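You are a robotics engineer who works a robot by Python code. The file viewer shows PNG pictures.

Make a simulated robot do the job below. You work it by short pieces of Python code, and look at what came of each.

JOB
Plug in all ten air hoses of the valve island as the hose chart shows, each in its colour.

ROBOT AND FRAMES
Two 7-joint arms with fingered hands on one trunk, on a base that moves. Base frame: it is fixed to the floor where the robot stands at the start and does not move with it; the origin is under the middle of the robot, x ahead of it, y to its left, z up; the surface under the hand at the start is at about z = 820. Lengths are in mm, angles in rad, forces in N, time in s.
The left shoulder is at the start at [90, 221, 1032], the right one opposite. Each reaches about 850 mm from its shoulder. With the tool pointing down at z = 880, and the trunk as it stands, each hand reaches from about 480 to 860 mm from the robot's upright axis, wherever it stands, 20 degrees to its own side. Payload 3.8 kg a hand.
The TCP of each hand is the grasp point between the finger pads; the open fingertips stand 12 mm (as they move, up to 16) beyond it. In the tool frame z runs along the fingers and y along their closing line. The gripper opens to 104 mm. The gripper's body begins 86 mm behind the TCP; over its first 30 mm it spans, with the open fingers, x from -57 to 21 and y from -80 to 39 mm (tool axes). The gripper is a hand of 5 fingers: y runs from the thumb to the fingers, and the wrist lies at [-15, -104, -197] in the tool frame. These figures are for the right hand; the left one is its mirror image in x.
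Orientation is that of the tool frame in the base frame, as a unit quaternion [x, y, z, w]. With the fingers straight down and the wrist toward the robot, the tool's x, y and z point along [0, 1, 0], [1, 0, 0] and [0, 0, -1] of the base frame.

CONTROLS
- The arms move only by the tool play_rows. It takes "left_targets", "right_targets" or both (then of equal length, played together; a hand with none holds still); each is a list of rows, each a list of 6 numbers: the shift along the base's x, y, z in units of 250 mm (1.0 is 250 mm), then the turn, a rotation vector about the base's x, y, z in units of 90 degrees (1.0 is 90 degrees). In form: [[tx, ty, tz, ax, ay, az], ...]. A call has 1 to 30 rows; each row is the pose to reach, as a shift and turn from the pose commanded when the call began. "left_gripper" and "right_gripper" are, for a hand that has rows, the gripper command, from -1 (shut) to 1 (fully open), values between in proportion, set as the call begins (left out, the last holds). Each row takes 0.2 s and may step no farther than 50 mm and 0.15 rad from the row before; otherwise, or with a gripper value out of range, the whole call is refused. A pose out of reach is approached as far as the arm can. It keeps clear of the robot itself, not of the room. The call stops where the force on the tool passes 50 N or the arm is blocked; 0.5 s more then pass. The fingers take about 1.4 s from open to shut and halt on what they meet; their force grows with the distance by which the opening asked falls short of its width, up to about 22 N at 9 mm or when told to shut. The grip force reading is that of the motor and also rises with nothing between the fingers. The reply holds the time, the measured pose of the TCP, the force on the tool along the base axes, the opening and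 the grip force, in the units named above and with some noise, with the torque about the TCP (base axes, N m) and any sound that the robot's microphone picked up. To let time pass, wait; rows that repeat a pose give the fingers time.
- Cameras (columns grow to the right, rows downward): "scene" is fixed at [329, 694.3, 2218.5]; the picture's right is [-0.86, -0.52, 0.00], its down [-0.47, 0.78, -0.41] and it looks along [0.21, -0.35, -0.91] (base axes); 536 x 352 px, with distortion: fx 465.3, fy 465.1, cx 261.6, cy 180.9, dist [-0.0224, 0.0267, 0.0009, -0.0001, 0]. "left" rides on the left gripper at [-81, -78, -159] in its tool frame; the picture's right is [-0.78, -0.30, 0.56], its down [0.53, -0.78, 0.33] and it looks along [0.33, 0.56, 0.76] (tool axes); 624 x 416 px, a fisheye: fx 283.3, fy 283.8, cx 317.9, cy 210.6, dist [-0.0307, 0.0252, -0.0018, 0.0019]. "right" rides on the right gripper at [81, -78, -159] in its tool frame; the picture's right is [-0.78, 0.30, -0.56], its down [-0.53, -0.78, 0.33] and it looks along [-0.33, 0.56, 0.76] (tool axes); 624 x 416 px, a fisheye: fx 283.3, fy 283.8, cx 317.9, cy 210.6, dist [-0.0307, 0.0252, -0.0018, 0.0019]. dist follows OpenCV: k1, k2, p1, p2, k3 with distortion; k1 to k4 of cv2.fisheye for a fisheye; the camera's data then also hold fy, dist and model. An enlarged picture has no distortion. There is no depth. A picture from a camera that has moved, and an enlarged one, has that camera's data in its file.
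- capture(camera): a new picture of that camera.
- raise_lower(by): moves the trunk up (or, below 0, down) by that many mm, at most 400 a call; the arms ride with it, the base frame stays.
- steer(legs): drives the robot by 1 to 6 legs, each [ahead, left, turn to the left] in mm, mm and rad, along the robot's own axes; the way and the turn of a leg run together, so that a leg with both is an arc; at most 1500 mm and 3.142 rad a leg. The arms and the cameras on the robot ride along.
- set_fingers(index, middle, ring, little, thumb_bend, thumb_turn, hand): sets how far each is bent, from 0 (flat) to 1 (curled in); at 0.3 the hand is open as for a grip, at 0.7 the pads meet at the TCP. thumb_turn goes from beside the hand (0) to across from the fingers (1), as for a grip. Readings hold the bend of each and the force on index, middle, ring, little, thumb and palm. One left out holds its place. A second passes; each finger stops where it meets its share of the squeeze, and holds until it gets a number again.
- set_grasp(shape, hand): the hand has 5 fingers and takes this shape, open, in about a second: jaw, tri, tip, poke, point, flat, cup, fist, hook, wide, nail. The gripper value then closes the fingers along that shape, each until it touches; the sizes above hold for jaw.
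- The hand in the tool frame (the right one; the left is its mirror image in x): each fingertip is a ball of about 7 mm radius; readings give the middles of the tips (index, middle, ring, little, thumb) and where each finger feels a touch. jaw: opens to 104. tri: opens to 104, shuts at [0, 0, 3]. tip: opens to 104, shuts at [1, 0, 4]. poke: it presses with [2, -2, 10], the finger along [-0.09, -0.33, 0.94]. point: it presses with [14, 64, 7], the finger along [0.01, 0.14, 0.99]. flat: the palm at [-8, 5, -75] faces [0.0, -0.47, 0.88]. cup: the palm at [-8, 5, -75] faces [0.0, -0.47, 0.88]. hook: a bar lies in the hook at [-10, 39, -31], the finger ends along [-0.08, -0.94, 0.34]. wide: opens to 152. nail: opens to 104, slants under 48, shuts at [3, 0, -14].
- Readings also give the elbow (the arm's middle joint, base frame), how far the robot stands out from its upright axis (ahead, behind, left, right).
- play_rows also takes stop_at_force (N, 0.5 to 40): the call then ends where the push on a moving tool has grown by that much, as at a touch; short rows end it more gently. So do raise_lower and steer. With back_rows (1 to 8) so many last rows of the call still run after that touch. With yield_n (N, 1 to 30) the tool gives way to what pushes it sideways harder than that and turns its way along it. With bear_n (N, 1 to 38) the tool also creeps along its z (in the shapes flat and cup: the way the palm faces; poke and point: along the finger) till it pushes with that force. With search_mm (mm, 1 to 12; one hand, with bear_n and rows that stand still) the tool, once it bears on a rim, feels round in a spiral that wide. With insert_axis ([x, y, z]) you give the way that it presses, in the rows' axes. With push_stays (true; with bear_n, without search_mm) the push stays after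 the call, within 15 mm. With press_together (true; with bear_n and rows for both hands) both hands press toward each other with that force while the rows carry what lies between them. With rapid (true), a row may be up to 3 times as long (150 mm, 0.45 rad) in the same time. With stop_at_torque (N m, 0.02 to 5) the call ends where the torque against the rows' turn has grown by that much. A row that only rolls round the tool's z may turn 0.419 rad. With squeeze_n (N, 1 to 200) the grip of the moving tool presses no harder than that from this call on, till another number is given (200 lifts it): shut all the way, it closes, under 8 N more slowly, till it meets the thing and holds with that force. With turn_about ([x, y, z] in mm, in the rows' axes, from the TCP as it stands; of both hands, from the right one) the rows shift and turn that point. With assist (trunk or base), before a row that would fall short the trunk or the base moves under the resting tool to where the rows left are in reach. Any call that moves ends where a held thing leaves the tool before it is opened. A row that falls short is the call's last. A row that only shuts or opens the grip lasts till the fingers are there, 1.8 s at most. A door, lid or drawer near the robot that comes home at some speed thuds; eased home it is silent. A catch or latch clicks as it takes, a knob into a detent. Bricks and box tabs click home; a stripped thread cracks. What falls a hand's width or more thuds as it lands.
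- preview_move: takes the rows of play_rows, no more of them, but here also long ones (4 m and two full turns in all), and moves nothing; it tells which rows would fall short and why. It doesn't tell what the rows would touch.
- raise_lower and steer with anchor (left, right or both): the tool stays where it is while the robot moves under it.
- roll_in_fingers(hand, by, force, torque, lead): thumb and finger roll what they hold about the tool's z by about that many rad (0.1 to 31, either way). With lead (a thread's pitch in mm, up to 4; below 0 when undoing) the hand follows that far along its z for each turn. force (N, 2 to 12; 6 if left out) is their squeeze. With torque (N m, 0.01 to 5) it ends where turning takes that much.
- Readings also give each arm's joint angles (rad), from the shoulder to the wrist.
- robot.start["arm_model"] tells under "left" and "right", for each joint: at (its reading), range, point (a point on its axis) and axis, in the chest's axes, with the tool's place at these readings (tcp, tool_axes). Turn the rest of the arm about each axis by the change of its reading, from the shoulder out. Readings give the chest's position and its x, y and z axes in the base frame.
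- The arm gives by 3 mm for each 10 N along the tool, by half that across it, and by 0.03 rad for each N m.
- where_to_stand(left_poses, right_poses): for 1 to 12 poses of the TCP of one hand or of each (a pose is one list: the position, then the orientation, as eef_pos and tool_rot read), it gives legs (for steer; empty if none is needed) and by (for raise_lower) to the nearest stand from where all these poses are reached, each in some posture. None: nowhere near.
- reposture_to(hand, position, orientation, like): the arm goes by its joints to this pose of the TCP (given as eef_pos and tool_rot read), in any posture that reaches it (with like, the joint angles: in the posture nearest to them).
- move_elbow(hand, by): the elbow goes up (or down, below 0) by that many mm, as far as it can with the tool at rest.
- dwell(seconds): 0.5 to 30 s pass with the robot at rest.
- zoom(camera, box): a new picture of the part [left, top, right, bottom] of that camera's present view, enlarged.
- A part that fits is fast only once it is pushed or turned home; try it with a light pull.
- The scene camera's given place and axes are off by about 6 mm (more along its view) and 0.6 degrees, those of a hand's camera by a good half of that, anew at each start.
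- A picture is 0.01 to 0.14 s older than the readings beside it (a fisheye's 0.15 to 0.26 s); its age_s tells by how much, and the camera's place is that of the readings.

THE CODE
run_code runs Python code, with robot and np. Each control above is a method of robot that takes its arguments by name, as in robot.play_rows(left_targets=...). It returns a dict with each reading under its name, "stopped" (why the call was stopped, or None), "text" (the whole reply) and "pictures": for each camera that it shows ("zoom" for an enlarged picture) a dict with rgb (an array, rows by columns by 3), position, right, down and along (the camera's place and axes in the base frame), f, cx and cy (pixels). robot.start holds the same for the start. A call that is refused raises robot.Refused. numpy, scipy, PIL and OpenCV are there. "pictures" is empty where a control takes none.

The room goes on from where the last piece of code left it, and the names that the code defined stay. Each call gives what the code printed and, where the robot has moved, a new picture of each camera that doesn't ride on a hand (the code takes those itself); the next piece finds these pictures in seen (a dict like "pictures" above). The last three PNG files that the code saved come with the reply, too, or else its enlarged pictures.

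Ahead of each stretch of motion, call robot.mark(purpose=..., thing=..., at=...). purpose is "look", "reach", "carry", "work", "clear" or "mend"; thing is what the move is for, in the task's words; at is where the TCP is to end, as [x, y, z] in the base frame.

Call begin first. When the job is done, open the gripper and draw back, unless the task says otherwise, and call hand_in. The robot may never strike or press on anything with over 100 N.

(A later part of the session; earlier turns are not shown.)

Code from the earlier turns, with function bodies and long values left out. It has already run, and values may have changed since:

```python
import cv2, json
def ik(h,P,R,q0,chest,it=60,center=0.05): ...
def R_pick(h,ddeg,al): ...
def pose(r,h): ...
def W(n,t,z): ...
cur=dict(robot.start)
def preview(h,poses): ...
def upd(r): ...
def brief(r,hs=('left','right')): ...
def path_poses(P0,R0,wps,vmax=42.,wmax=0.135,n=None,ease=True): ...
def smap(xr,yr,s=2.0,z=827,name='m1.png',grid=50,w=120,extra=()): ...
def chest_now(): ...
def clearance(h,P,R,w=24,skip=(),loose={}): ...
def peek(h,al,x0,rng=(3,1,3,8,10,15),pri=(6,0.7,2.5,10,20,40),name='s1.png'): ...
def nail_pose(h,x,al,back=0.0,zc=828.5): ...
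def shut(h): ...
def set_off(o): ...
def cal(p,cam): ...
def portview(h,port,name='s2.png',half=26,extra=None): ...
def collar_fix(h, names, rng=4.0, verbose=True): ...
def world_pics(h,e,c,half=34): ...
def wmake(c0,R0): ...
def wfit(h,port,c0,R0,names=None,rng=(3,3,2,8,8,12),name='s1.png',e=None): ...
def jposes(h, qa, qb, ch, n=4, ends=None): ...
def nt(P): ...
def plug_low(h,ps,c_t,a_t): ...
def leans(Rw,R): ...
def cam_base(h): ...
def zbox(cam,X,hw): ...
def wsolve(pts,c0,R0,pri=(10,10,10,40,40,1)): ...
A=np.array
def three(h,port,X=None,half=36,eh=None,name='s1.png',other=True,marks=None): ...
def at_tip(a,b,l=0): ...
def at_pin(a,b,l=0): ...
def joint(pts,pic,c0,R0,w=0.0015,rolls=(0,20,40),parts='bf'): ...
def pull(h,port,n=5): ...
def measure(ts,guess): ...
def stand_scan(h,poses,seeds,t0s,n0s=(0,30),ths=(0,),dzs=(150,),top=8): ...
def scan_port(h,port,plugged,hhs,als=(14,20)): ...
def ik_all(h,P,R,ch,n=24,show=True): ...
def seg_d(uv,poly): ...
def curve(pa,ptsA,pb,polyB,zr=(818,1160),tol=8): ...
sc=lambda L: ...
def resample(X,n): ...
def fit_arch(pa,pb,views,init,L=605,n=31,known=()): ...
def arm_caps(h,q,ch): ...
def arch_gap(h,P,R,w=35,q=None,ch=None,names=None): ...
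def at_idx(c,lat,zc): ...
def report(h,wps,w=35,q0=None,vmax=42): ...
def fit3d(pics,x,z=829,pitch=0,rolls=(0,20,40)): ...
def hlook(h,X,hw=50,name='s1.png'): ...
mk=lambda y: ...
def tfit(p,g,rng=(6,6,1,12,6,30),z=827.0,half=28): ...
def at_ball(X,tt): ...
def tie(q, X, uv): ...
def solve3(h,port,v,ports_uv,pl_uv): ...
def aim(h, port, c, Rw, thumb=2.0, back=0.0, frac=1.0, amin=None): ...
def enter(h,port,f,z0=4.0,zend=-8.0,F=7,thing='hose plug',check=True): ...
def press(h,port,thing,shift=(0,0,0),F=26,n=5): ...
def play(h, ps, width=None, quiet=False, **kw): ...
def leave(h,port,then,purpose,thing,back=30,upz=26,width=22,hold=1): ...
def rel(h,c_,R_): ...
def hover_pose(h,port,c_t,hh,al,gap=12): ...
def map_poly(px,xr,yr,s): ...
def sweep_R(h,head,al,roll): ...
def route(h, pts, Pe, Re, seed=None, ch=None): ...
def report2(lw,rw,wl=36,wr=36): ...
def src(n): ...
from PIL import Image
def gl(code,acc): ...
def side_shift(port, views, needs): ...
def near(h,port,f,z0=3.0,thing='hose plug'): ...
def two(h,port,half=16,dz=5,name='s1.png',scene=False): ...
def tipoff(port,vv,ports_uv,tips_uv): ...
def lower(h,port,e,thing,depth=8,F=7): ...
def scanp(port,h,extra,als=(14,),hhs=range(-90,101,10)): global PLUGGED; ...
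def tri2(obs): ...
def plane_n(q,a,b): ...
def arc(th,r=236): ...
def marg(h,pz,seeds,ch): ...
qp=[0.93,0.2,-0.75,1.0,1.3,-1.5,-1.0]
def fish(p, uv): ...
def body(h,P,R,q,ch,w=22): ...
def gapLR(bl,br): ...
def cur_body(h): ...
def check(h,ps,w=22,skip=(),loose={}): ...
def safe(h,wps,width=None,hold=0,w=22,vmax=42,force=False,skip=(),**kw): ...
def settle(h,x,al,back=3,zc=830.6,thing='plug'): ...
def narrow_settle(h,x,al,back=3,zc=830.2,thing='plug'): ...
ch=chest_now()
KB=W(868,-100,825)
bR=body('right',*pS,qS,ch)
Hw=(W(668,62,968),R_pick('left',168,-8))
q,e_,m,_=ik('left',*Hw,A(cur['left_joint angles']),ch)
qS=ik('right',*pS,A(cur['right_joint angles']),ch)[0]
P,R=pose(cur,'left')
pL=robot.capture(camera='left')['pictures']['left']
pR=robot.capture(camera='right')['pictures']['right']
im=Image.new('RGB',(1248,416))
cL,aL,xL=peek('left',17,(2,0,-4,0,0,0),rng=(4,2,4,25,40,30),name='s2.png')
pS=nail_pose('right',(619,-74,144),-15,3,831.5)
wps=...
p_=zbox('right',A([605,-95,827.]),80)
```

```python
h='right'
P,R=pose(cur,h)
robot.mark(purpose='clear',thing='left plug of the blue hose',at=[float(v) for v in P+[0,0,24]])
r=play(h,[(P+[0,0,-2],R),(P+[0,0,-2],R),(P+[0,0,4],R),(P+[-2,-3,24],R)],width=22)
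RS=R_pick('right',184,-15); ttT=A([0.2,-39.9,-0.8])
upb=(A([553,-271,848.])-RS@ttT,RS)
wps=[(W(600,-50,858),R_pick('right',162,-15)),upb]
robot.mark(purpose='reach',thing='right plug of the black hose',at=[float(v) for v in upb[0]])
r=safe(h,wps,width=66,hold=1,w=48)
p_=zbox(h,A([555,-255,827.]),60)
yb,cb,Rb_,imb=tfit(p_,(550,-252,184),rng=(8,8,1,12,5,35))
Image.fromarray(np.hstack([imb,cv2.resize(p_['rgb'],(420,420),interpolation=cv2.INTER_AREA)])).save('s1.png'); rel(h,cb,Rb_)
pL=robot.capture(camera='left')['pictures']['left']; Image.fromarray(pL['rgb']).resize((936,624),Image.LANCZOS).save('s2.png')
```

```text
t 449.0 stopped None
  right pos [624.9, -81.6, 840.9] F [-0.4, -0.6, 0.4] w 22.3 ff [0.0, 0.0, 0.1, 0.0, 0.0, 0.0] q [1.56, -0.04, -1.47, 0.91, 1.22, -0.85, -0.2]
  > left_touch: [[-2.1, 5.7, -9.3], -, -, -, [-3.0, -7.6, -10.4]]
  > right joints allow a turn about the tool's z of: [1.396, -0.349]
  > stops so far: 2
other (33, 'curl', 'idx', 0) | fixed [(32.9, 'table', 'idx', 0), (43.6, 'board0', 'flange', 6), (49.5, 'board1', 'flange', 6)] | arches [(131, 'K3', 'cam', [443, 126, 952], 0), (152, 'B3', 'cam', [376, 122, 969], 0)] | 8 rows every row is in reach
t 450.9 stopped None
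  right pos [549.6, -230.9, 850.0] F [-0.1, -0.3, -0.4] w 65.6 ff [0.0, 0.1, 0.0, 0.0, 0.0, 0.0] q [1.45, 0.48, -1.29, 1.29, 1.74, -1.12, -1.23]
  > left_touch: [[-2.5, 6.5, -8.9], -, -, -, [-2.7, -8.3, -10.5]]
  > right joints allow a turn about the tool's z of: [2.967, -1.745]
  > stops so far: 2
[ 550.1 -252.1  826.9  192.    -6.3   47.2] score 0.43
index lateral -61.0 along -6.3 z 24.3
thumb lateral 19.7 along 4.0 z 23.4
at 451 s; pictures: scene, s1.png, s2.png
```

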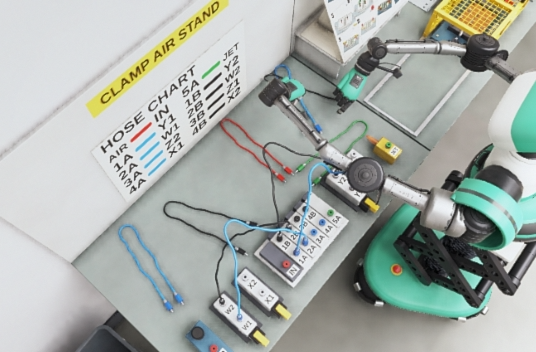

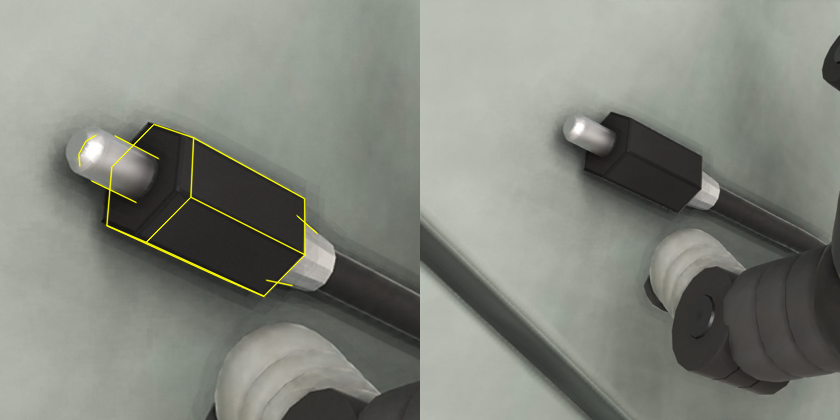

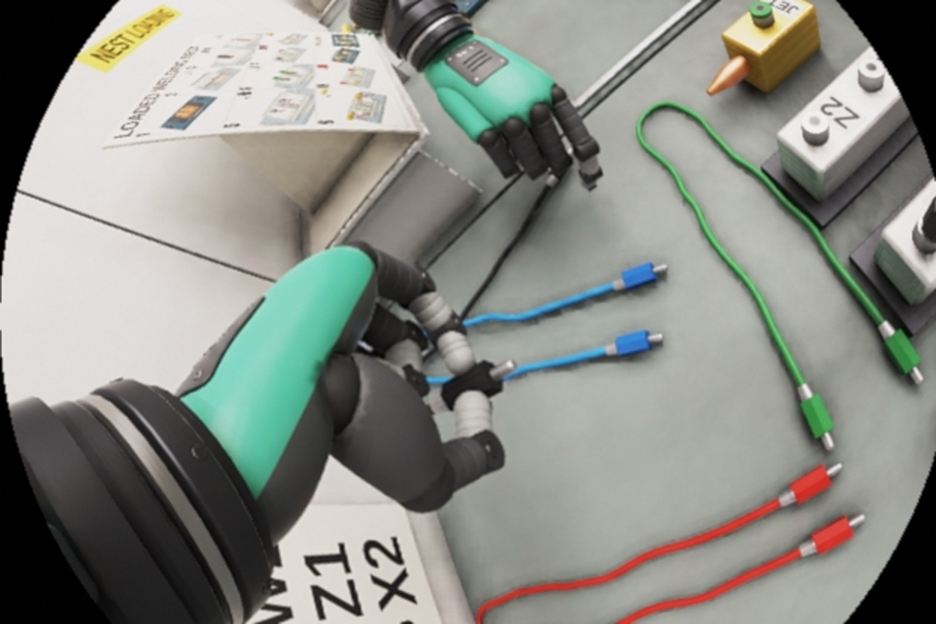

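```python
P,R=pose(cur,h); ball=P+R@A(cur['right_fingertips'][4]); print(ball.round(1))
pts=[A([555,-270.5,838]),A([555,-270,830.3]),A([554,-258,830.3]),A([553.5,-225,830.3]),A([557,-188,830.3])]
w=[(P+b_-ball,R) for b_ in pts]
ps=path_poses(P,R,w[:2],vmax=10,ease=False); ps+=path_poses(*w[1],w[2:],vmax=16,ease=True)
robot.mark(purpose='work',thing='rake the black hose plug for Z1 out of the corner',at=[float(v) for v in w[-1][0]])
r=play(h,ps,stop_at_force=8)
p_=zbox(h,A([570,-150,827.]),95)
yb,cb,Rb_,imb=tfit(p_,(553,-174,168),rng=(8,8,1,15,5,35))
y2,c2,R2_,im2=tfit(p_,(584,-115,143),rng=(8,8,1,15,5,35))
Image.fromarray(np.hstack([imb,im2,cv2.resize(p_['rgb'],(420,420),interpolation=cv2.INTER_AREA)])).save('s1.png'); rel(h,cb,Rb_)
pl_=zbox('left',A([600,-95,827.]),60); y3,c3,R3_,im3=tfit(pl_,(618,-74,144),rng=(10,10,1,15,5,35)); y4,c4,R4_,im4=tfit(pl_,(584,-115,143),rng=(10,10,1,15,5,35)); Image.fromarray(np.hstack([im3,im4])).save('s2.png')
```

```text
[ 552.8 -271.8  850.2]
t 455.4 stopped None
  right pos [554.8, -146.4, 829.0] F [0.0, 0.3, 0.0] w 65.8 ff [0.0, 0.0, 0.1, 0.0, 0.2, 0.1] q [1.44, 0.27, -1.33, 1.19, 1.66, -1.04, -1.13]
  > left_touch: [[-2.0, 6.2, -9.9], -, -, -, [-3.2, -7.6, -10.7]]
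  > right joints allow a turn about the tool's z of: [3.316, -0.873]
  > stops so far: 2
[ 555.7 -173.8  826.6  169.8   -4.9   -7.4] score 0.30
[ 581.1 -119.7  826.9  139.     2.2   31.5] score 0.09
index lateral -66.0 along 16.6 z 3.4
thumb lateral 12.7 along -4.5 z 2.8
[ 6.178e+02 -7.460e+01  8.272e+02  1.476e+02  4.400e+00  2.000e-01] score 0.31
[ 580.7 -108.7  827.   151.     0.9    0. ] score 0.38
at 455 s; pictures: scene, s1.png, s2.png
```

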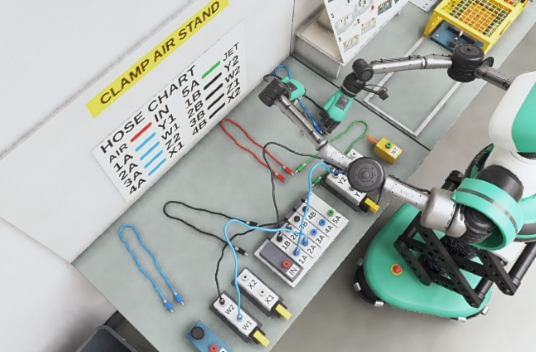

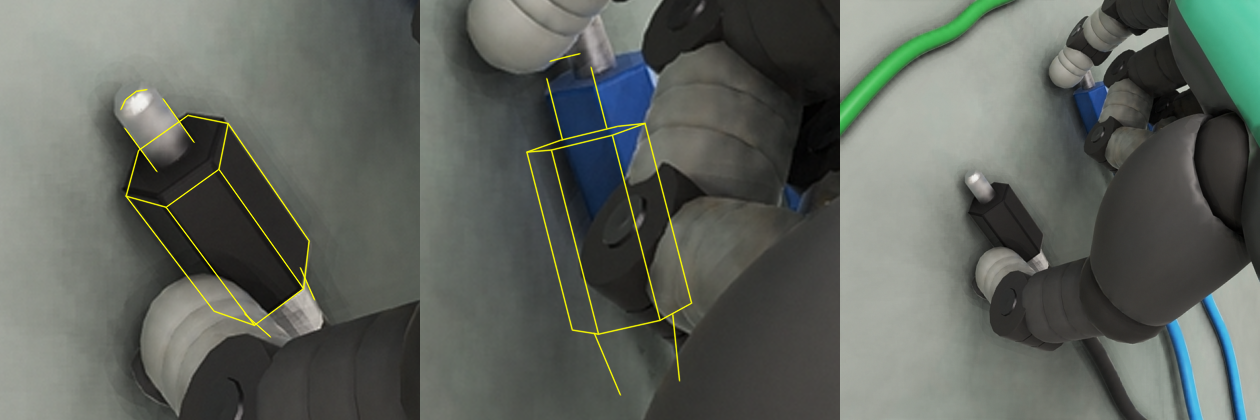

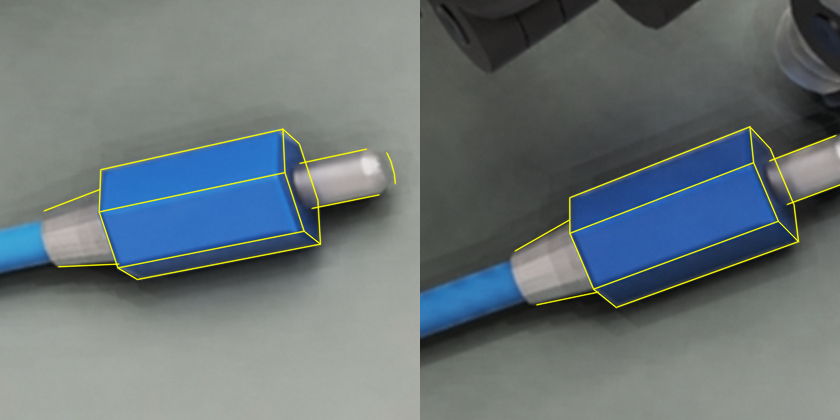

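```python
pBb=nail_pose(h,(580.7,-108.7,151),-15,3,830.3)
print(clearance(h,*pBb,22,loose={'Ba':(617.8,-74.6,147.6),'Kb':(555.7,-173.8,170)})[:3])
P,R=pose(cur,h)
wps=[(P+[0,-2,16],R),(pBb[0]+[-6,-8,26],R_pick('right',160,-15)),(pBb[0]+[0,0,19],pBb[1])]
robot.mark(purpose='reach',thing='right plug of the woven blue hose',at=[float(v) for v in pBb[0]])
r=safe(h,wps,width=22,hold=1,vmax=25)
p_=zbox(h,A([581,-109,827.]),70)
y2,c2,R2_,im2=tfit(p_,(580.7,-108.7,151),rng=(8,8,1,12,5,35))
Image.fromarray(np.hstack([im2,cv2.resize(p_['rgb'],(420,420),interpolation=cv2.INTER_AREA)])).save('s1.png'); rel(h,c2,R2_)
```

```text
[(2.7, 'table', 'idx'), (3.6, 'Ba', 'idx'), (19.1, 'Kb', 'thumb')]
other (60, 'curl', 'idx', 5) | fixed [(21.7, 'table', 'idx', 6), (87.0, 'board1', 'flange', 0), (87.5, 'board0', 'flange', 0)] | arches [(150, 'K3', 'cam', [431, 115, 918], 6), (163, 'B3', 'cam', [371, 118, 955], 6)] | 8 rows every row is in reach
t 457.9 stopped None
  right pos [588.1, -114.0, 835.9] F [0.6, 0.2, -0.4] w 21.9 ff [0.1, 0.1, 0.1, 0.0, 0.1, 0.1] q [1.53, 0.18, -1.48, 1.22, 1.23, -0.86, -0.25]
  > left_touch: [[-2.3, 6.2, -9.2], -, -, -, [-2.8, -8.2, -10.6]]
  > right joints allow a turn about the tool's z of: [2.094, -0.698]
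  > stops so far: 2
[ 579.9 -112.3  827.1  153.8   -5.6    2.2] score 0.38
index lateral -20.6 along -1.3 z 21.6
thumb lateral 16.6 along 1.0 z 23.9
at 458 s; pictures: scene, s1.png
```

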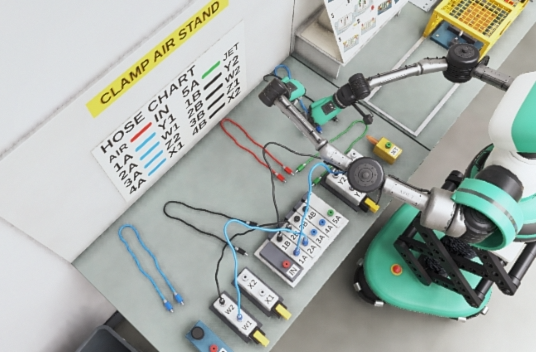

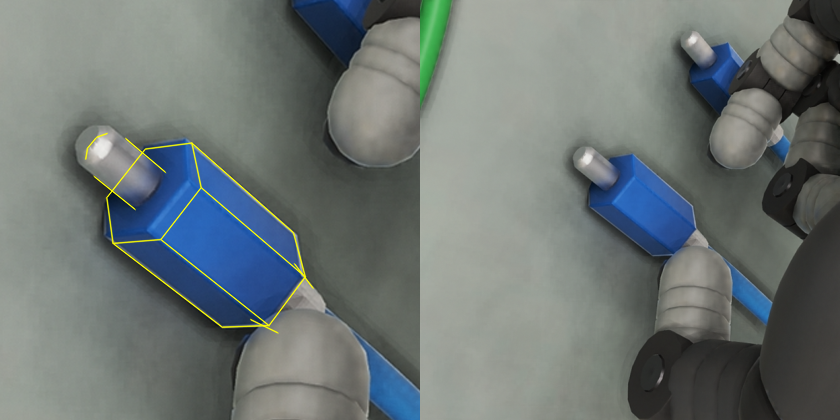

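```python
y2,c2,R2_=settle(h,(579.5,-112.3,152),-15,zc=830.6,thing='right plug of the woven blue hose')
if not cur['stopped']:
    r=shut(h)
P,R=pose(cur,h)
pD=nail_pose(h,(556,-238,180),-15,3,831.3)
wps=[(P+[-1,-2,22],R),(A([566,-175,856.]),R_pick('right',166,-15)),(pD[0]+[0,3,20],pD[1]),pD]
check(h,path_poses(P,R,wps,vmax=30),w=10)
```

```text
t 459.4 stopped None
  right pos [587.7, -114.5, 815.7] F [0.0, 0.4, -0.4] w 21.9 ff [0.0, 0.0, 0.0, 0.0, 0.0, 0.0] q [1.5, 0.17, -1.48, 1.19, 1.24, -0.83, -0.29]
  > left_touch: [[-1.2, 6.2, -9.5], -, -, -, [-2.4, -8.5, -10.8]]
  > right joints allow a turn about the tool's z of: [2.094, -0.698]
  > stops so far: 2
[ 5.794e+02 -1.091e+02  8.268e+02  1.509e+02 -6.000e-01  2.000e-01] score 0.48
index lateral -17.5 along -4.1 z 1.9
thumb lateral 19.9 along -4.5 z 3.9
shut: t 463.1 w 9.1 motor 18.4 [19.5, 0.1, 0.0, 0.0, 18.9, 0.0] [[1.4, 6.8, -10.2], None, None, None, [1.2, -8.4, -9.6]] F [-0.1, 0.0, 2.8] [586.2, -113.5, 817.8]
other (64, 'curl', 'idx', 1) | fixed [(3.7, 'table', 'idx', 7), (26.6, 'board0', 'flange', 7), (27.5, 'shelf', 'flange', 7)] | arches [(155, 'K3', 'cam', [431, 115, 918], 0), (167, 'B3', 'cam', [371, 118, 955], 0)] | 8 rows every row is in reach
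at 463 s; pictures: scene, s1.png
```

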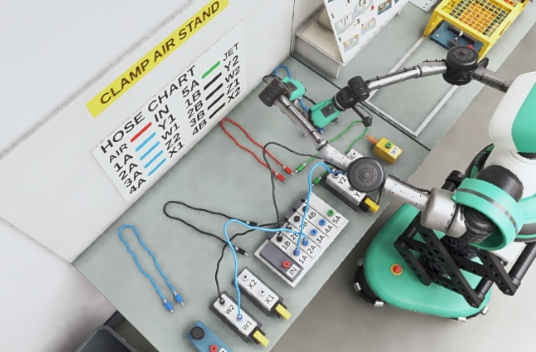

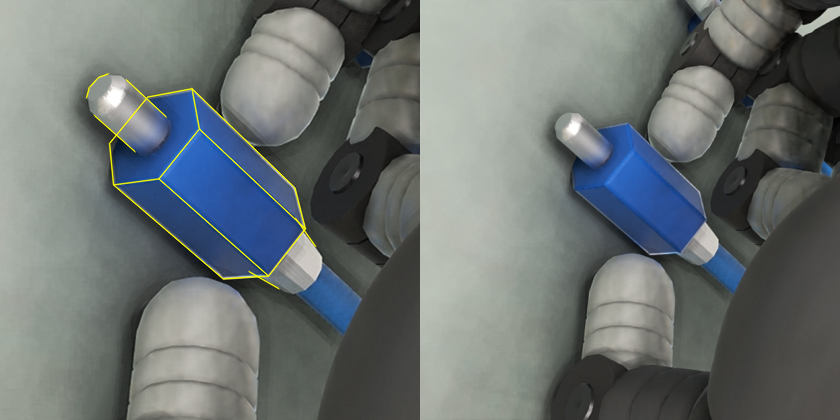

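```python
pD=nail_pose(h,(546,-236,178),-15,3,832.0)
wps=[(P+[-1,-2,22],R),(A([560,-175,858.]),R_pick('right',165,-15)),(pD[0]+[0,3,20],pD[1]),pD]
robot.mark(purpose='carry',thing='blue hose end over the black plug (unweaving)',at=[float(v) for v in pD[0]])
r=safe(h,wps,w=10,vmax=30,hold=1)
ts,_=smap((480,900),(-380,60),s=2.0,name='s1.png')
pL=robot.capture(camera='left')['pictures']['left']; pR=robot.capture(camera='right')['pictures']['right']
im=Image.new('RGB',(1248,416)); im.paste(Image.fromarray(pL['rgb']),(0,0)); im.paste(Image.fromarray(pR['rgb']),(624,0)); im.resize((1872,624),Image.LANCZOS).save('s2.png')
```

```text
other (64, 'curl', 'idx', 1) | fixed [(4.4, 'table', 'idx', 7), (39.0, 'board0', 'flange', 7), (39.4, 'shelf', 'flange', 7)] | arches [(155, 'K3', 'cam', [431, 115, 918], 0), (167, 'B3', 'cam', [371, 118, 955], 0)] | 9 rows every row is in reach
t 465.1 stopped None
  right pos [555.9, -237.1, 819.4] F [-1.0, 0.7, 2.9] w 8.2 ff [19.3, 0.0, 0.0, 0.1, 19.6, 0.0] q [1.42, 0.48, -1.34, 1.29, 1.71, -1.01, -1.16]
  > left_touch: [[0.7, 5.7, -9.7], -, -, -, [-2.0, -7.7, -11.5]]
  > right_touch: [[2.6, 6.4, -10.0], -, -, -, [0.9, -8.5, -10.8]]
  > right joints allow a turn about the tool's z of: [4.014, -1.222]
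  > stops so far: 2
at 465 s; pictures: scene, s1.png, s2.png
```

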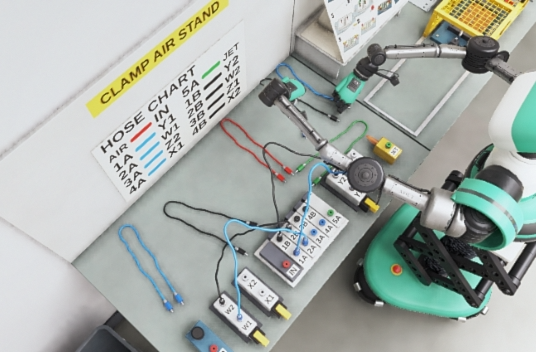

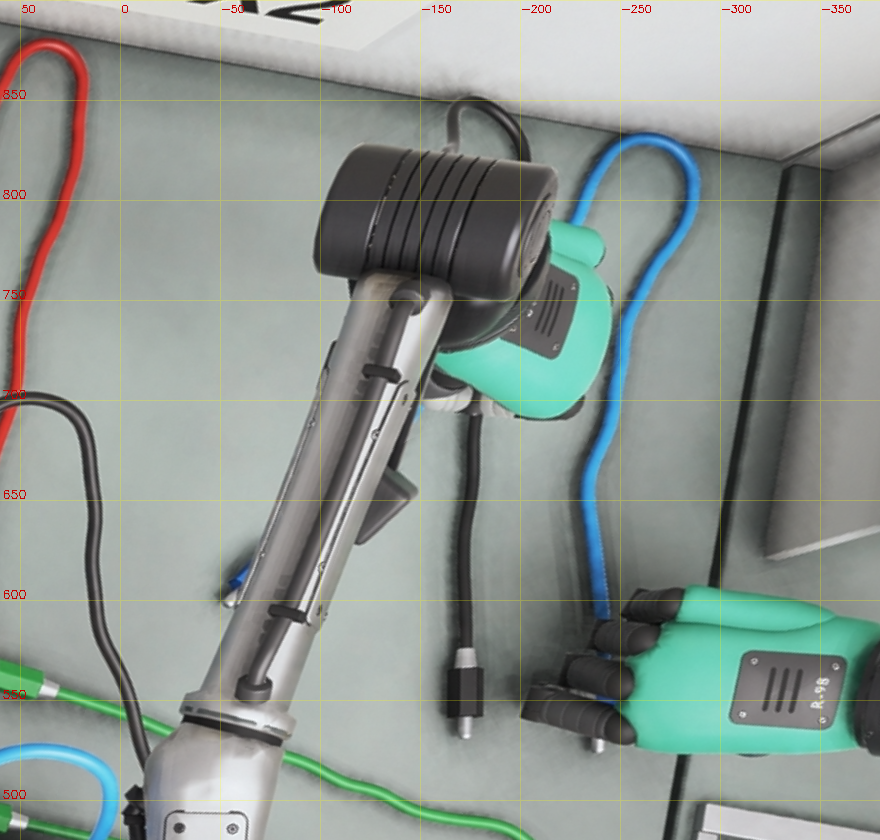

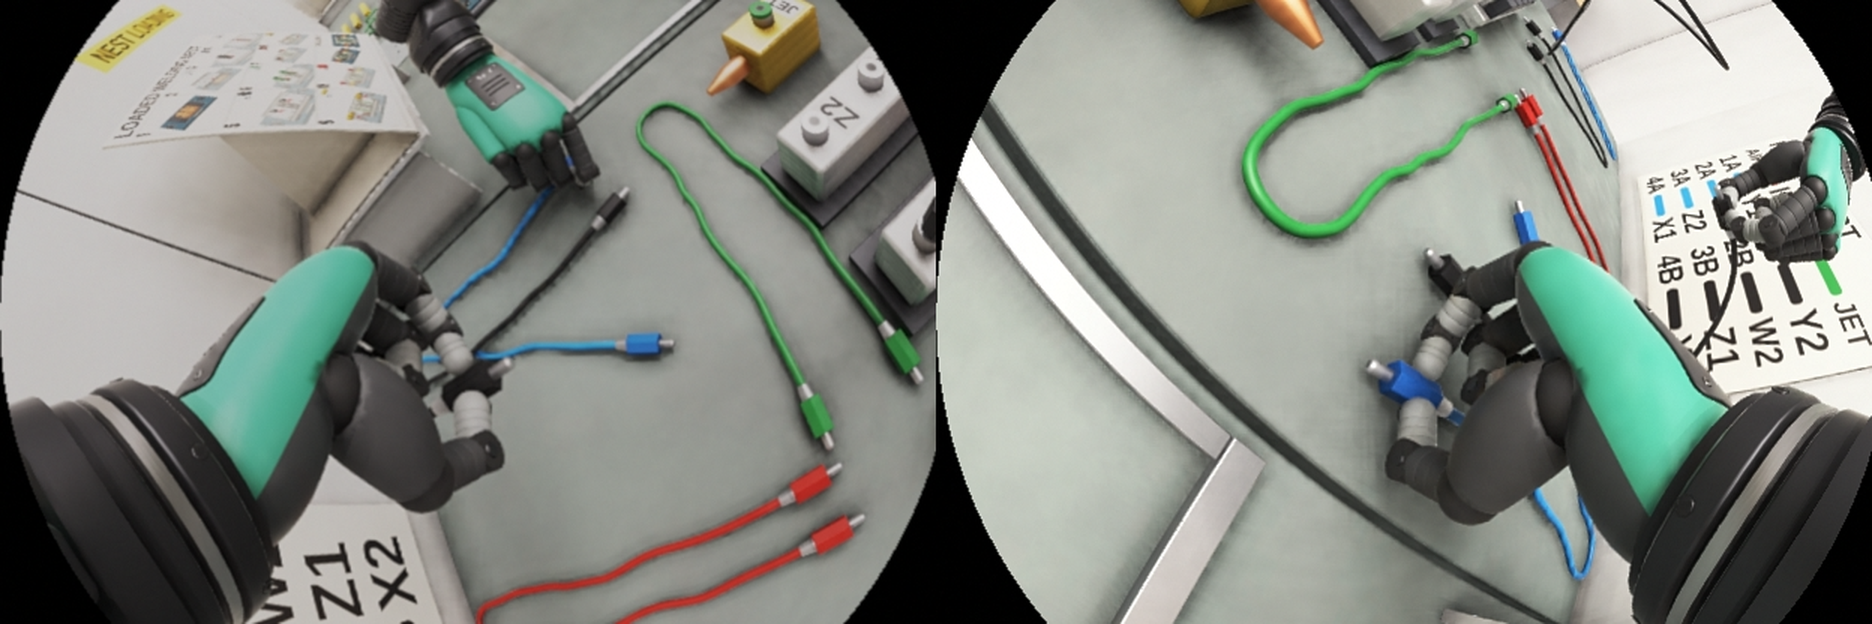

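```python
pa=zbox('left',A([725,-180,827.]),45); pb=zbox('right',A([800,-200,827.]),50)
Image.fromarray(np.hstack([pa['rgb'],pb['rgb']])).save('s1.png')
ch=chest_now()
for al in (8,11,14,17):
    pk=nail_pose('right',(555.7,-173.8,172),al,3,830.3); q,e_,m,_=ik('right',*pk,qp,ch)
    print(al,round(e_),round(m,2),q.round(2),clearance('right',*pk,22,loose={'Bb':(546,-236,178)})[:3],gapLR(body('right',*pk,q,ch),cur_body('left')))
cL,aL,xL=peek('left',0,(1,0,-4,0,0,0),rng=(4,2,4,25,40,30),name='s2.png')
```

```text
8 0 0.45 [ 1.44  0.05 -1.16  0.67  1.7  -1.35 -1.08] [(2.9, 'table', 'idx'), (12.0, 'Bb', 'thumb'), (16.6, 'board1', 'flange')] (114, 'curl', 'idx')
11 0 0.38 [ 1.47 -0.02 -1.15  0.51  1.72 -1.4  -1.12] [(2.9, 'table', 'idx'), (8.8, 'board2', 'flange'), (9.6, 'board1', 'flange')] (115, 'curl', 'idx')
14 1 0.16 [ 1.53 -0.18 -1.06  0.19  1.68 -1.47 -1.25] [(1.3, 'board2', 'flange'), (2.9, 'table', 'idx'), (3.3, 'board1', 'flange')] (117, 'curl', 'idx')
17 17 0.34 [ 1.46 -0.06 -1.07  0.45  1.68 -1.49 -1.1 ] [(-5.2, 'board2', 'flange'), (-2.0, 'board1', 'flange'), (2.5, 'board3', 'flange')] (118, 'curl', 'idx')
in hand [-0.4 -0.2 -4.9 -3.4 -8.   3.7] score 0.33 centre [-2.8 -0.9 -7.6] axis [-0.989 -0.058 -0.139] alpha -8.0
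at 465 s; pictures: s1.png, s2.png
```

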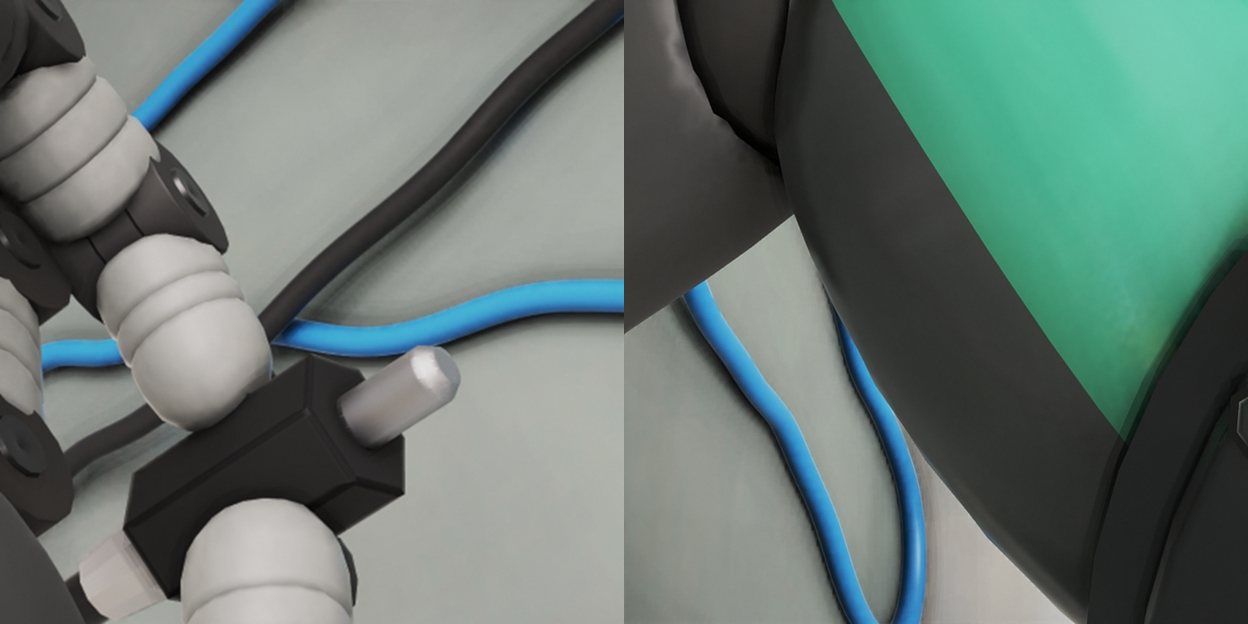

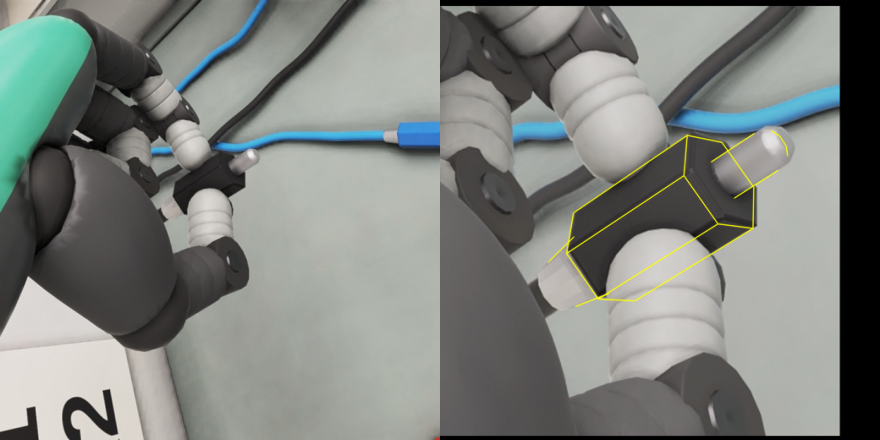

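```python
h='right'; P,R=pose(cur,h)
robot.mark(purpose='clear',thing='right plug of the blue hose',at=[float(v) for v in P+[0,0,22]])
r=play(h,[(P+[0,0,-0.5],R),(P+[0,0,-0.5],R),(P+[0,0,5],R),(P+[0,4,22],R)],width=22,quiet=True)
pKb=nail_pose(h,(555.2,-173,173),9,3,830.3)
robot.mark(purpose='reach',thing='black hose plug for Z1',at=[float(v) for v in pKb[0]])
r=safe(h,[(pKb[0]+[0,-22,26],R_pick('right',175,2)),(pKb[0]+[0,0,19],pKb[1])],hold=1,vmax=25)
p_=zbox(h,A([555,-185,827.]),70)
y2,c2,R2_,im2=tfit(p_,(555.2,-173,174),rng=(8,8,1,12,5,35))
Image.fromarray(np.hstack([im2,cv2.resize(p_['rgb'],(420,420),interpolation=cv2.INTER_AREA)])).save('s1.png'); rel(h,c2,R2_)
```

```text
other (100, 'curl', 'idx', 4) | fixed [(21.5, 'board2', 'flange', 4), (21.9, 'table', 'idx', 4), (23.6, 'board3', 'flange', 4)] | arches [(202, 'K3', 'idx', [431, 115, 918], 4), (251, 'B3', 'idx', [366, 115, 918], 4)] | 6 rows every row is in reach
t 468.8 stopped None
  right pos [557.3, -173.0, 834.9] F [-0.1, -0.5, -0.5] w 21.9 ff [0.0, 0.1, 0.0, 0.0, 0.0, 0.0] q [1.52, 0.05, -1.29, 0.64, 1.87, -1.35, -1.09]
  > left_touch: [[-0.6, 5.3, -9.4], -, -, -, [-1.9, -8.7, -10.4]]
  > right joints allow a turn about the tool's z of: [2.618, 0.0]
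  > stops so far: 2
[ 553.3 -171.8  826.7  178.4    4.8  -14.5] score 0.31
index lateral -16.8 along -6.5 z 22.3
thumb lateral 19.5 along -4.4 z 22.8
at 469 s; pictures: scene, s1.png
```

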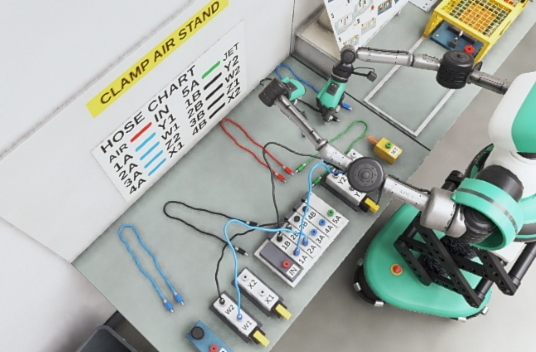

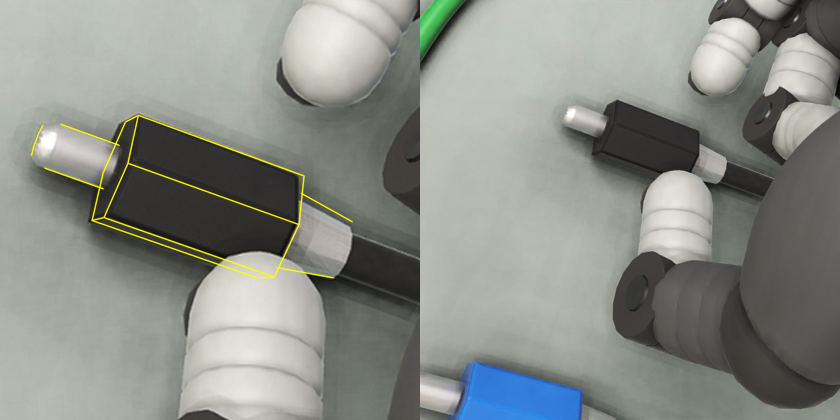

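```python
print(clearance(h,*nail_pose(h,(553.3,-172,178),9,3,830.2),22)[:2])
y2,c2,R2_=settle(h,(553.3,-172.0,178),9,zc=830.2,thing='black hose plug for Z1')
```

```text
[(2.8, 'table', 'idx'), (12.3, 'board2', 'flange')]
t 470.1 stopped None
  right pos [558.0, -169.5, 814.0] F [-0.3, 0.5, -0.4] w 21.9 ff [0.0, 0.1, 0.1, 0.1, 0.0, 0.0] q [1.54, -0.05, -1.39, 0.45, 1.98, -1.38, -1.26]
  > left_touch: [[0.7, 6.1, -8.8], -, -, -, [-2.1, -8.1, -11.5]]
  > right joints allow a turn about the tool's z of: [2.793, 0.0]
  > stops so far: 2
[ 5.518e+02 -1.735e+02  8.271e+02  1.776e+02  5.000e-01 -4.000e+00] score 0.30
index lateral -22.1 along -4.9 z 1.1
thumb lateral 14.4 along -6.2 z 1.5
at 470 s; pictures: scene, s1.png
```

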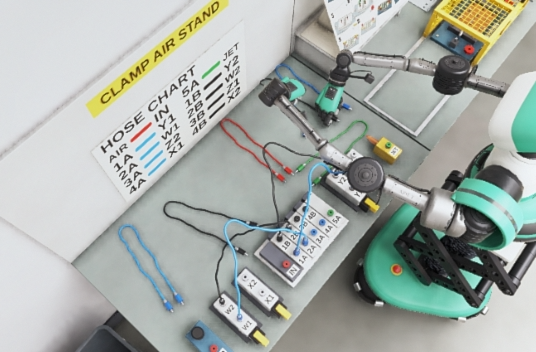

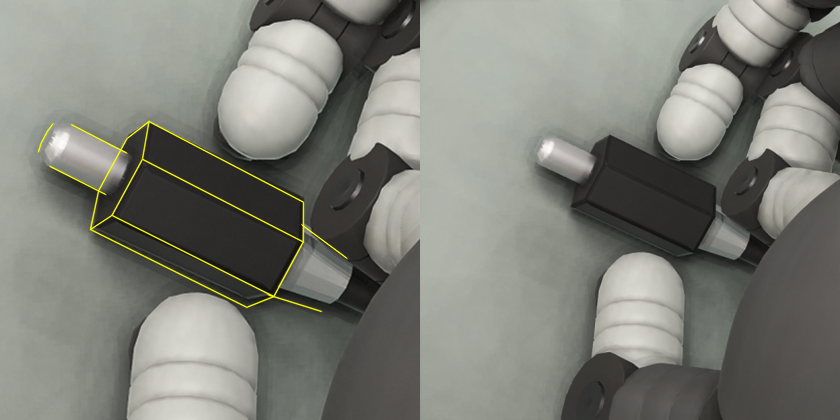

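```python
robot.mark(purpose='reach',thing='grip the black hose plug for Z1',at=[557.,-171.,813.])
r=upd(robot.play_rows(right_targets=[[-1/250,-1.5/250,-1.0/250,0,0,0]]*6,right_gripper=-1)); brief(r,['right']); print(r['right_finger_force'])
cR,aR,xR=peek('right',9,(3,0,-2,0,0,0),rng=(4,2,4,12,15,30))
```

```text
t 471.8 stopped None
  right pos [555.2, -173.2, 812.5] F [-0.2, -0.2, 0.1] w 8.2 ff [18.1, 0.0, 0.0, 0.0, 17.9, 0.0] q [1.54, -0.04, -1.39, 0.46, 1.98, -1.38, -1.26]
  > left_mean force: [-0.17, 0.06, -0.34]
  > left_touch: [[-0.3, 6.3, -9.4], -, -, -, [-2.1, -7.6, -11.1]]
  > right_mean force: [-0.07, 0.18, 0.1]
  > right_touch: [[1.9, 5.7, -15.1], -, -, -, [3.3, -7.7, -15.6]]
  > right joints allow a turn about the tool's z of: [2.793, 0.0]
  > stops so far: 2
21.3
in hand [ 1.4  0.2 -1.2  2.6  3.7 31.6] score 0.36 centre [  4.4  -0.9 -11. ] axis [ 0.975 -0.045  0.219] alpha 12.7
at 472 s; pictures: scene, s1.png
```

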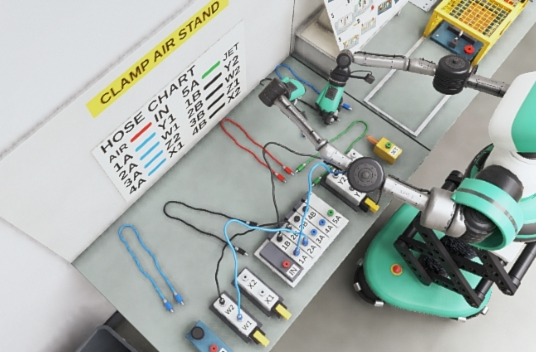

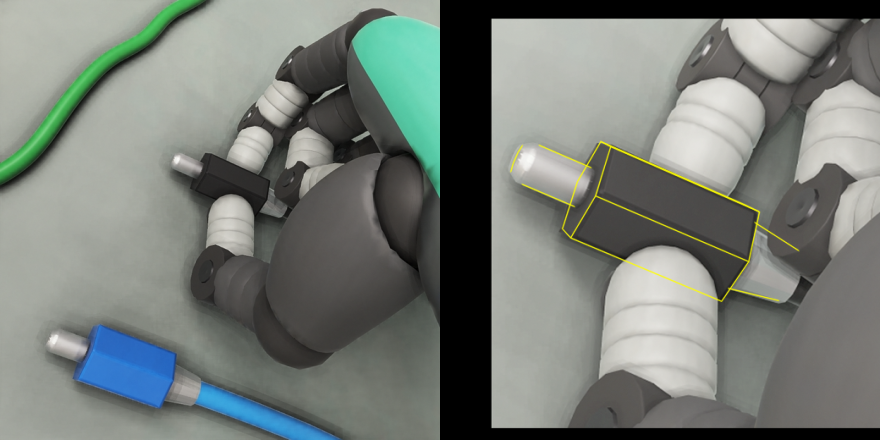

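```python
P,R=pose(cur,'right')
wr=[(P+[-2,0,22],R),(W(562,-130,862),R_pick('right',178,0)),(W(560,-190,880),R_pick('right',178,-8))]
robot.mark(purpose='carry',thing='black hose plug for Z1',at=[float(v) for v in wr[-1][0]])
r=safe('right',wr,w=10,vmax=30)
ch=chest_now()
for (x,y,hdg,al) in ((556,-140,174,21),(552,-140,174,21),(552,-150,176,20),(548,-150,176,21)):
    pk=nail_pose('left',(x,y,hdg),al,3,830); q,e_,m,_=ik('left',*pk,A(cur['left_joint angles']),ch)
    print((x,y,hdg,al),round(e_),round(m,2),q.round(2),clearance('left',*pk,22,loose={'Ba':(617.8,-74.6,147.6),'Bb':(546,-236,178)})[:3],gapLR(body('left',*pk,q,ch),cur_body('right')))
ts,_=smap((480,900),(-380,60),s=2.0,name='s1.png')
```

```text
other (102, 'curl', 'idx', 1) | fixed [(14.3, 'table', 'idx', 0), (14.8, 'board2', 'flange', 0), (19.0, 'board3', 'flange', 0)] | arches [(203, 'K3', 'idx', [431, 115, 918], 0), (249, 'B3', 'idx', [366, 115, 918], 1)] | 7 rows every row is in reach
t 473.8 stopped None
  right pos [520.5, -280.8, 882.5] F [0.3, -0.6, -0.5] w 8.2 ff [18.3, 0.1, 0.1, 0.0, 18.0, 0.0] q [1.54, 0.62, -1.34, 1.39, 1.86, -1.19, -1.09]
  > left_touch: [[-1.3, 6.0, -9.6], -, -, -, [-2.7, -9.0, -10.4]]
  > right_touch: [[3.1, 5.1, -14.9], -, -, -, [2.6, -8.1, -14.5]]
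  > right joints allow a turn about the tool's z of: [3.665, -1.92]
  > stops so far: 2
(556, -140, 174, 21) 0 0.48 [ 1.48  0.26 -1.29  0.61  1.98 -1.52 -1.1 ] [(2.7, 'table', 'idx'), (35.6, 'Ba', 'thumb'), (40.3, 'Bb', 'idx')] (80, 'idx', 'idx')
(552, -140, 174, 21) 0 0.5 [ 1.47  0.29 -1.29  0.67  1.98 -1.51 -1.08] [(2.7, 'table', 'idx'), (38.4, 'Ba', 'thumb'), (40.1, 'Bb', 'idx')] (77, 'idx', 'idx')
(552, -150, 176, 20) 0 0.55 [ 1.46  0.3  -1.28  0.73  1.96 -1.46 -1.03] [(2.7, 'table', 'idx'), (31.8, 'Bb', 'idx'), (44.1, 'Ba', 'thumb')] (71, 'idx', 'idx')
(548, -150, 176, 21) 0 0.54 [ 1.45  0.31 -1.28  0.74  1.97 -1.47 -1.01] [(2.7, 'table', 'idx'), (31.6, 'Bb', 'idx'), (45.8, 'Ba', 'thumb')] (69, 'idx', 'idx')
at 474 s; pictures: scene, s1.png
```

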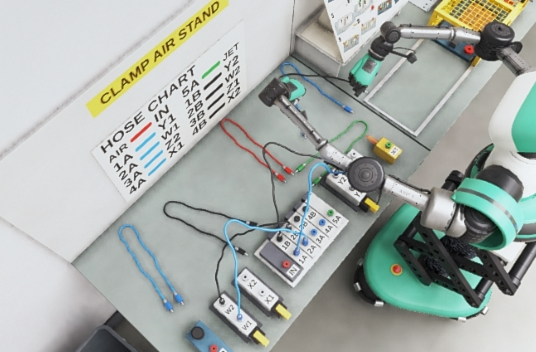

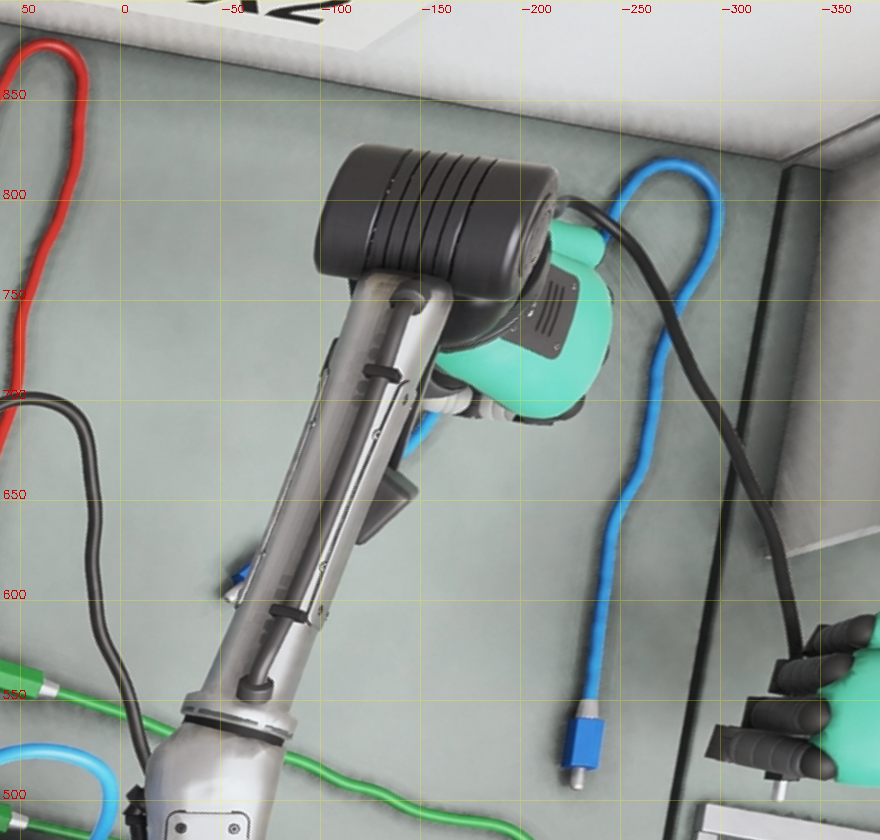

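```python
h='left'
pk=nail_pose('left',(552,-145,175),21,3,833.0)
wps=[(W(625,10,925),R_pick('left',171,2)),(pk[0]+[10,8,45],R_pick('left',174,16)),(pk[0]+[0,0,14],pk[1])]
robot.mark(purpose='mend',thing='black hose plug for 3B, turned in the pinch',at=[float(v) for v in pk[0]])
r=safe(h,wps,w=10,vmax=36)
if r and not r['stopped']:
    r=play(h,path_poses(*pose(cur,h),[pk],vmax=5,ease=False),stop_at_force=4)
cL,aL,xL=peek('left',15,(1,0,-4,0,0,0),rng=(4,2,4,25,30,30))
```

```text
other (65, 'idx', 'idx', 5) | fixed [(19.7, 'table', 'idx', 7), (114.2, 'Z', 'thumb', 7), (118.8, 'frame', 'idx', 7)] | arches [(-19, 'B3', 'arm', [396, 152, 1018], 6), (19, 'K3', 'arm', [467, 144, 986], 7)] | 8 rows every row is in reach
t 476.0 stopped None
  left pos [550.7, -146.2, 832.0] F [0.6, 1.6, -0.3] w 9.7 ff [7.4, 0.0, 0.1, 0.0, 9.0, 0.1] q [1.44, 0.3, -1.16, 0.74, 1.87, -1.54, -1.0]
  > left_touch: [[-2.0, 5.5, -9.9], -, -, -, [-4.5, -9.0, -10.3]]
  > right_touch: [[3.2, 5.8, -15.1], -, -, -, [3.0, -7.8, -15.0]]
  > left joints allow a turn about the tool's z of: [0.175, -2.967]
  > stops so far: 2
t 477.2 stopped None
  left pos [552.7, -145.8, 818.4] F [-0.4, 0.3, 1.5] w 9.8 ff [8.5, 0.1, 0.0, 0.0, 8.9, 0.0] q [1.43, 0.28, -1.16, 0.69, 1.86, -1.53, -1.04]
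  > left_touch: [[-3.1, 6.1, -9.8], -, -, -, [-5.4, -9.5, -9.7]]
  > right_touch: [[2.4, 5.9, -14.6], -, -, -, [3.5, -8.0, -14.4]]
  > left joints allow a turn about the tool's z of: [0.175, -2.793]
  > stops so far: 2
in hand [  1.6   0.   -4.3   5.8   5.1 -22.6] score 0.21 centre [-3.6 -0.7 -7.9] axis [-0.934  0.1    0.342] alpha 20.0
at 477 s; pictures: scene, s1.png
```

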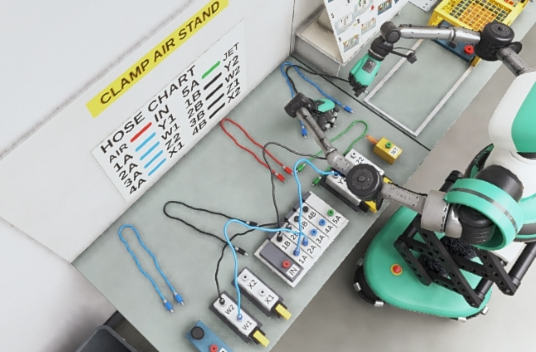

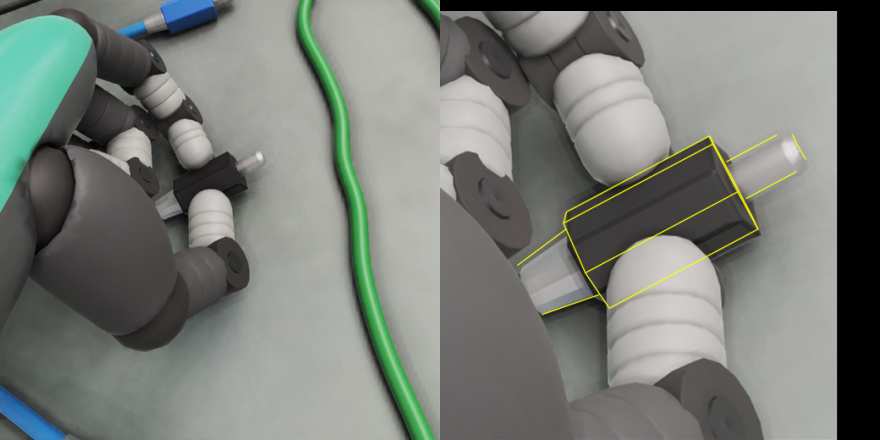

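```python
P,R=pose(cur,h)
ps=[(P+[0,0,0],R),(P+[0.5,0,-2],R),(P+[0.5,0,-4],R),(P+[0.5,0,-5.5],R),(P+[0.5,0,-5.5],R)]
r=play(h,ps,width=21,stop_at_force=2.5)
p_=zbox(h,A([552,-145,827.]),60); y,c,R_,im=tfit(p_,(551,-145,174),rng=(8,6,1,12,5,35))
Image.fromarray(np.hstack([im,cv2.resize(p_['rgb'],(420,420),interpolation=cv2.INTER_AREA)])).save('s1.png'); rel(h,c,R_)
```

```text
t 479.3 stopped None
  left pos [552.8, -145.3, 814.4] F [-0.1, 0.4, 0.8] w 21.6 ff [0.0, 0.1, 0.0, 0.0, 1.0, 0.0] q [1.42, 0.26, -1.16, 0.67, 1.85, -1.53, -1.06]
  > left_touch: [-, -, -, -, [1.1, -21.3, -6.6]]
  > right_touch: [[3.5, 5.1, -14.7], -, -, -, [3.3, -7.9, -14.9]]
  > left joints allow a turn about the tool's z of: [0.0, -2.618]
  > stops so far: 2
[ 551.8 -142.4  827.1  174.     8.6  -23.1] score 0.12
index lateral 20.1 along -3.7 z 1.0
thumb lateral -16.2 along -3.3 z 2.1
at 479 s; pictures: scene, s1.png
```

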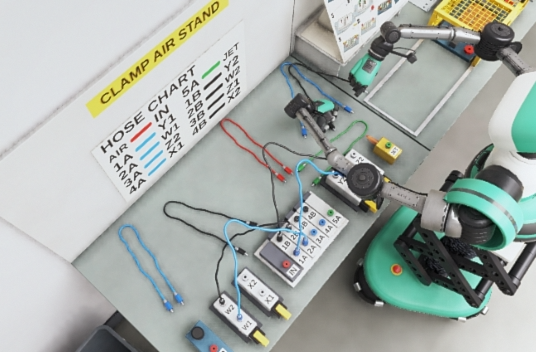

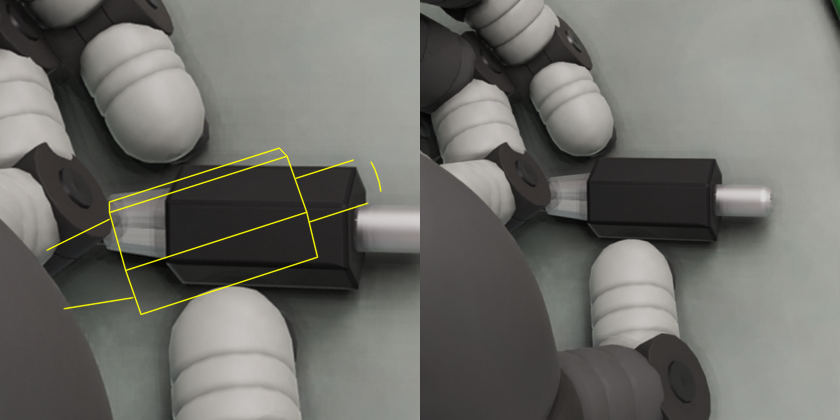

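```python
y,c,R_,im=tfit(p_,(545,-141,156),rng=(6,6,1,12,4,35)); Image.fromarray(im).save('s1.png'); rel(h,c,R_)
ch=chest_now()
for hdg in (156,160,165):
    pk=nail_pose('left',(y[0],y[1],hdg),21,3,829.6); q,e_,m,_=ik('left',*pk,A(cur['left_joint angles']),ch); print(hdg,round(e_),round(m,2),q.round(2),preview('left',[pk])['text'].split('\n')[0])
```

```text
[ 545.6 -139.3  827.1  154.     9.1    7.4] score 0.30
index lateral 17.7 along -17.2 z 1.0
thumb lateral -16.2 along -4.5 z 2.1
156 14 0.29 [ 1.52  0.12 -1.34  0.42  1.96 -1.72 -1.39] left hand would fall short: row 1 (row 1: the arm is stretched; short by 2.0 mm and 0.105 rad; the last pose is in reach with the trunk moved by -100.0 mm; with assist the robot looks for a place from which the rows are in reach)
160 2 0.16 [ 1.55  0.01 -1.33  0.19  1.95 -1.73 -1.44] every row is in reach
165 0 0.38 [ 1.52  0.17 -1.35  0.48  2.01 -1.63 -1.27] every row is in reach
at 479 s; pictures: scene, s1.png
```

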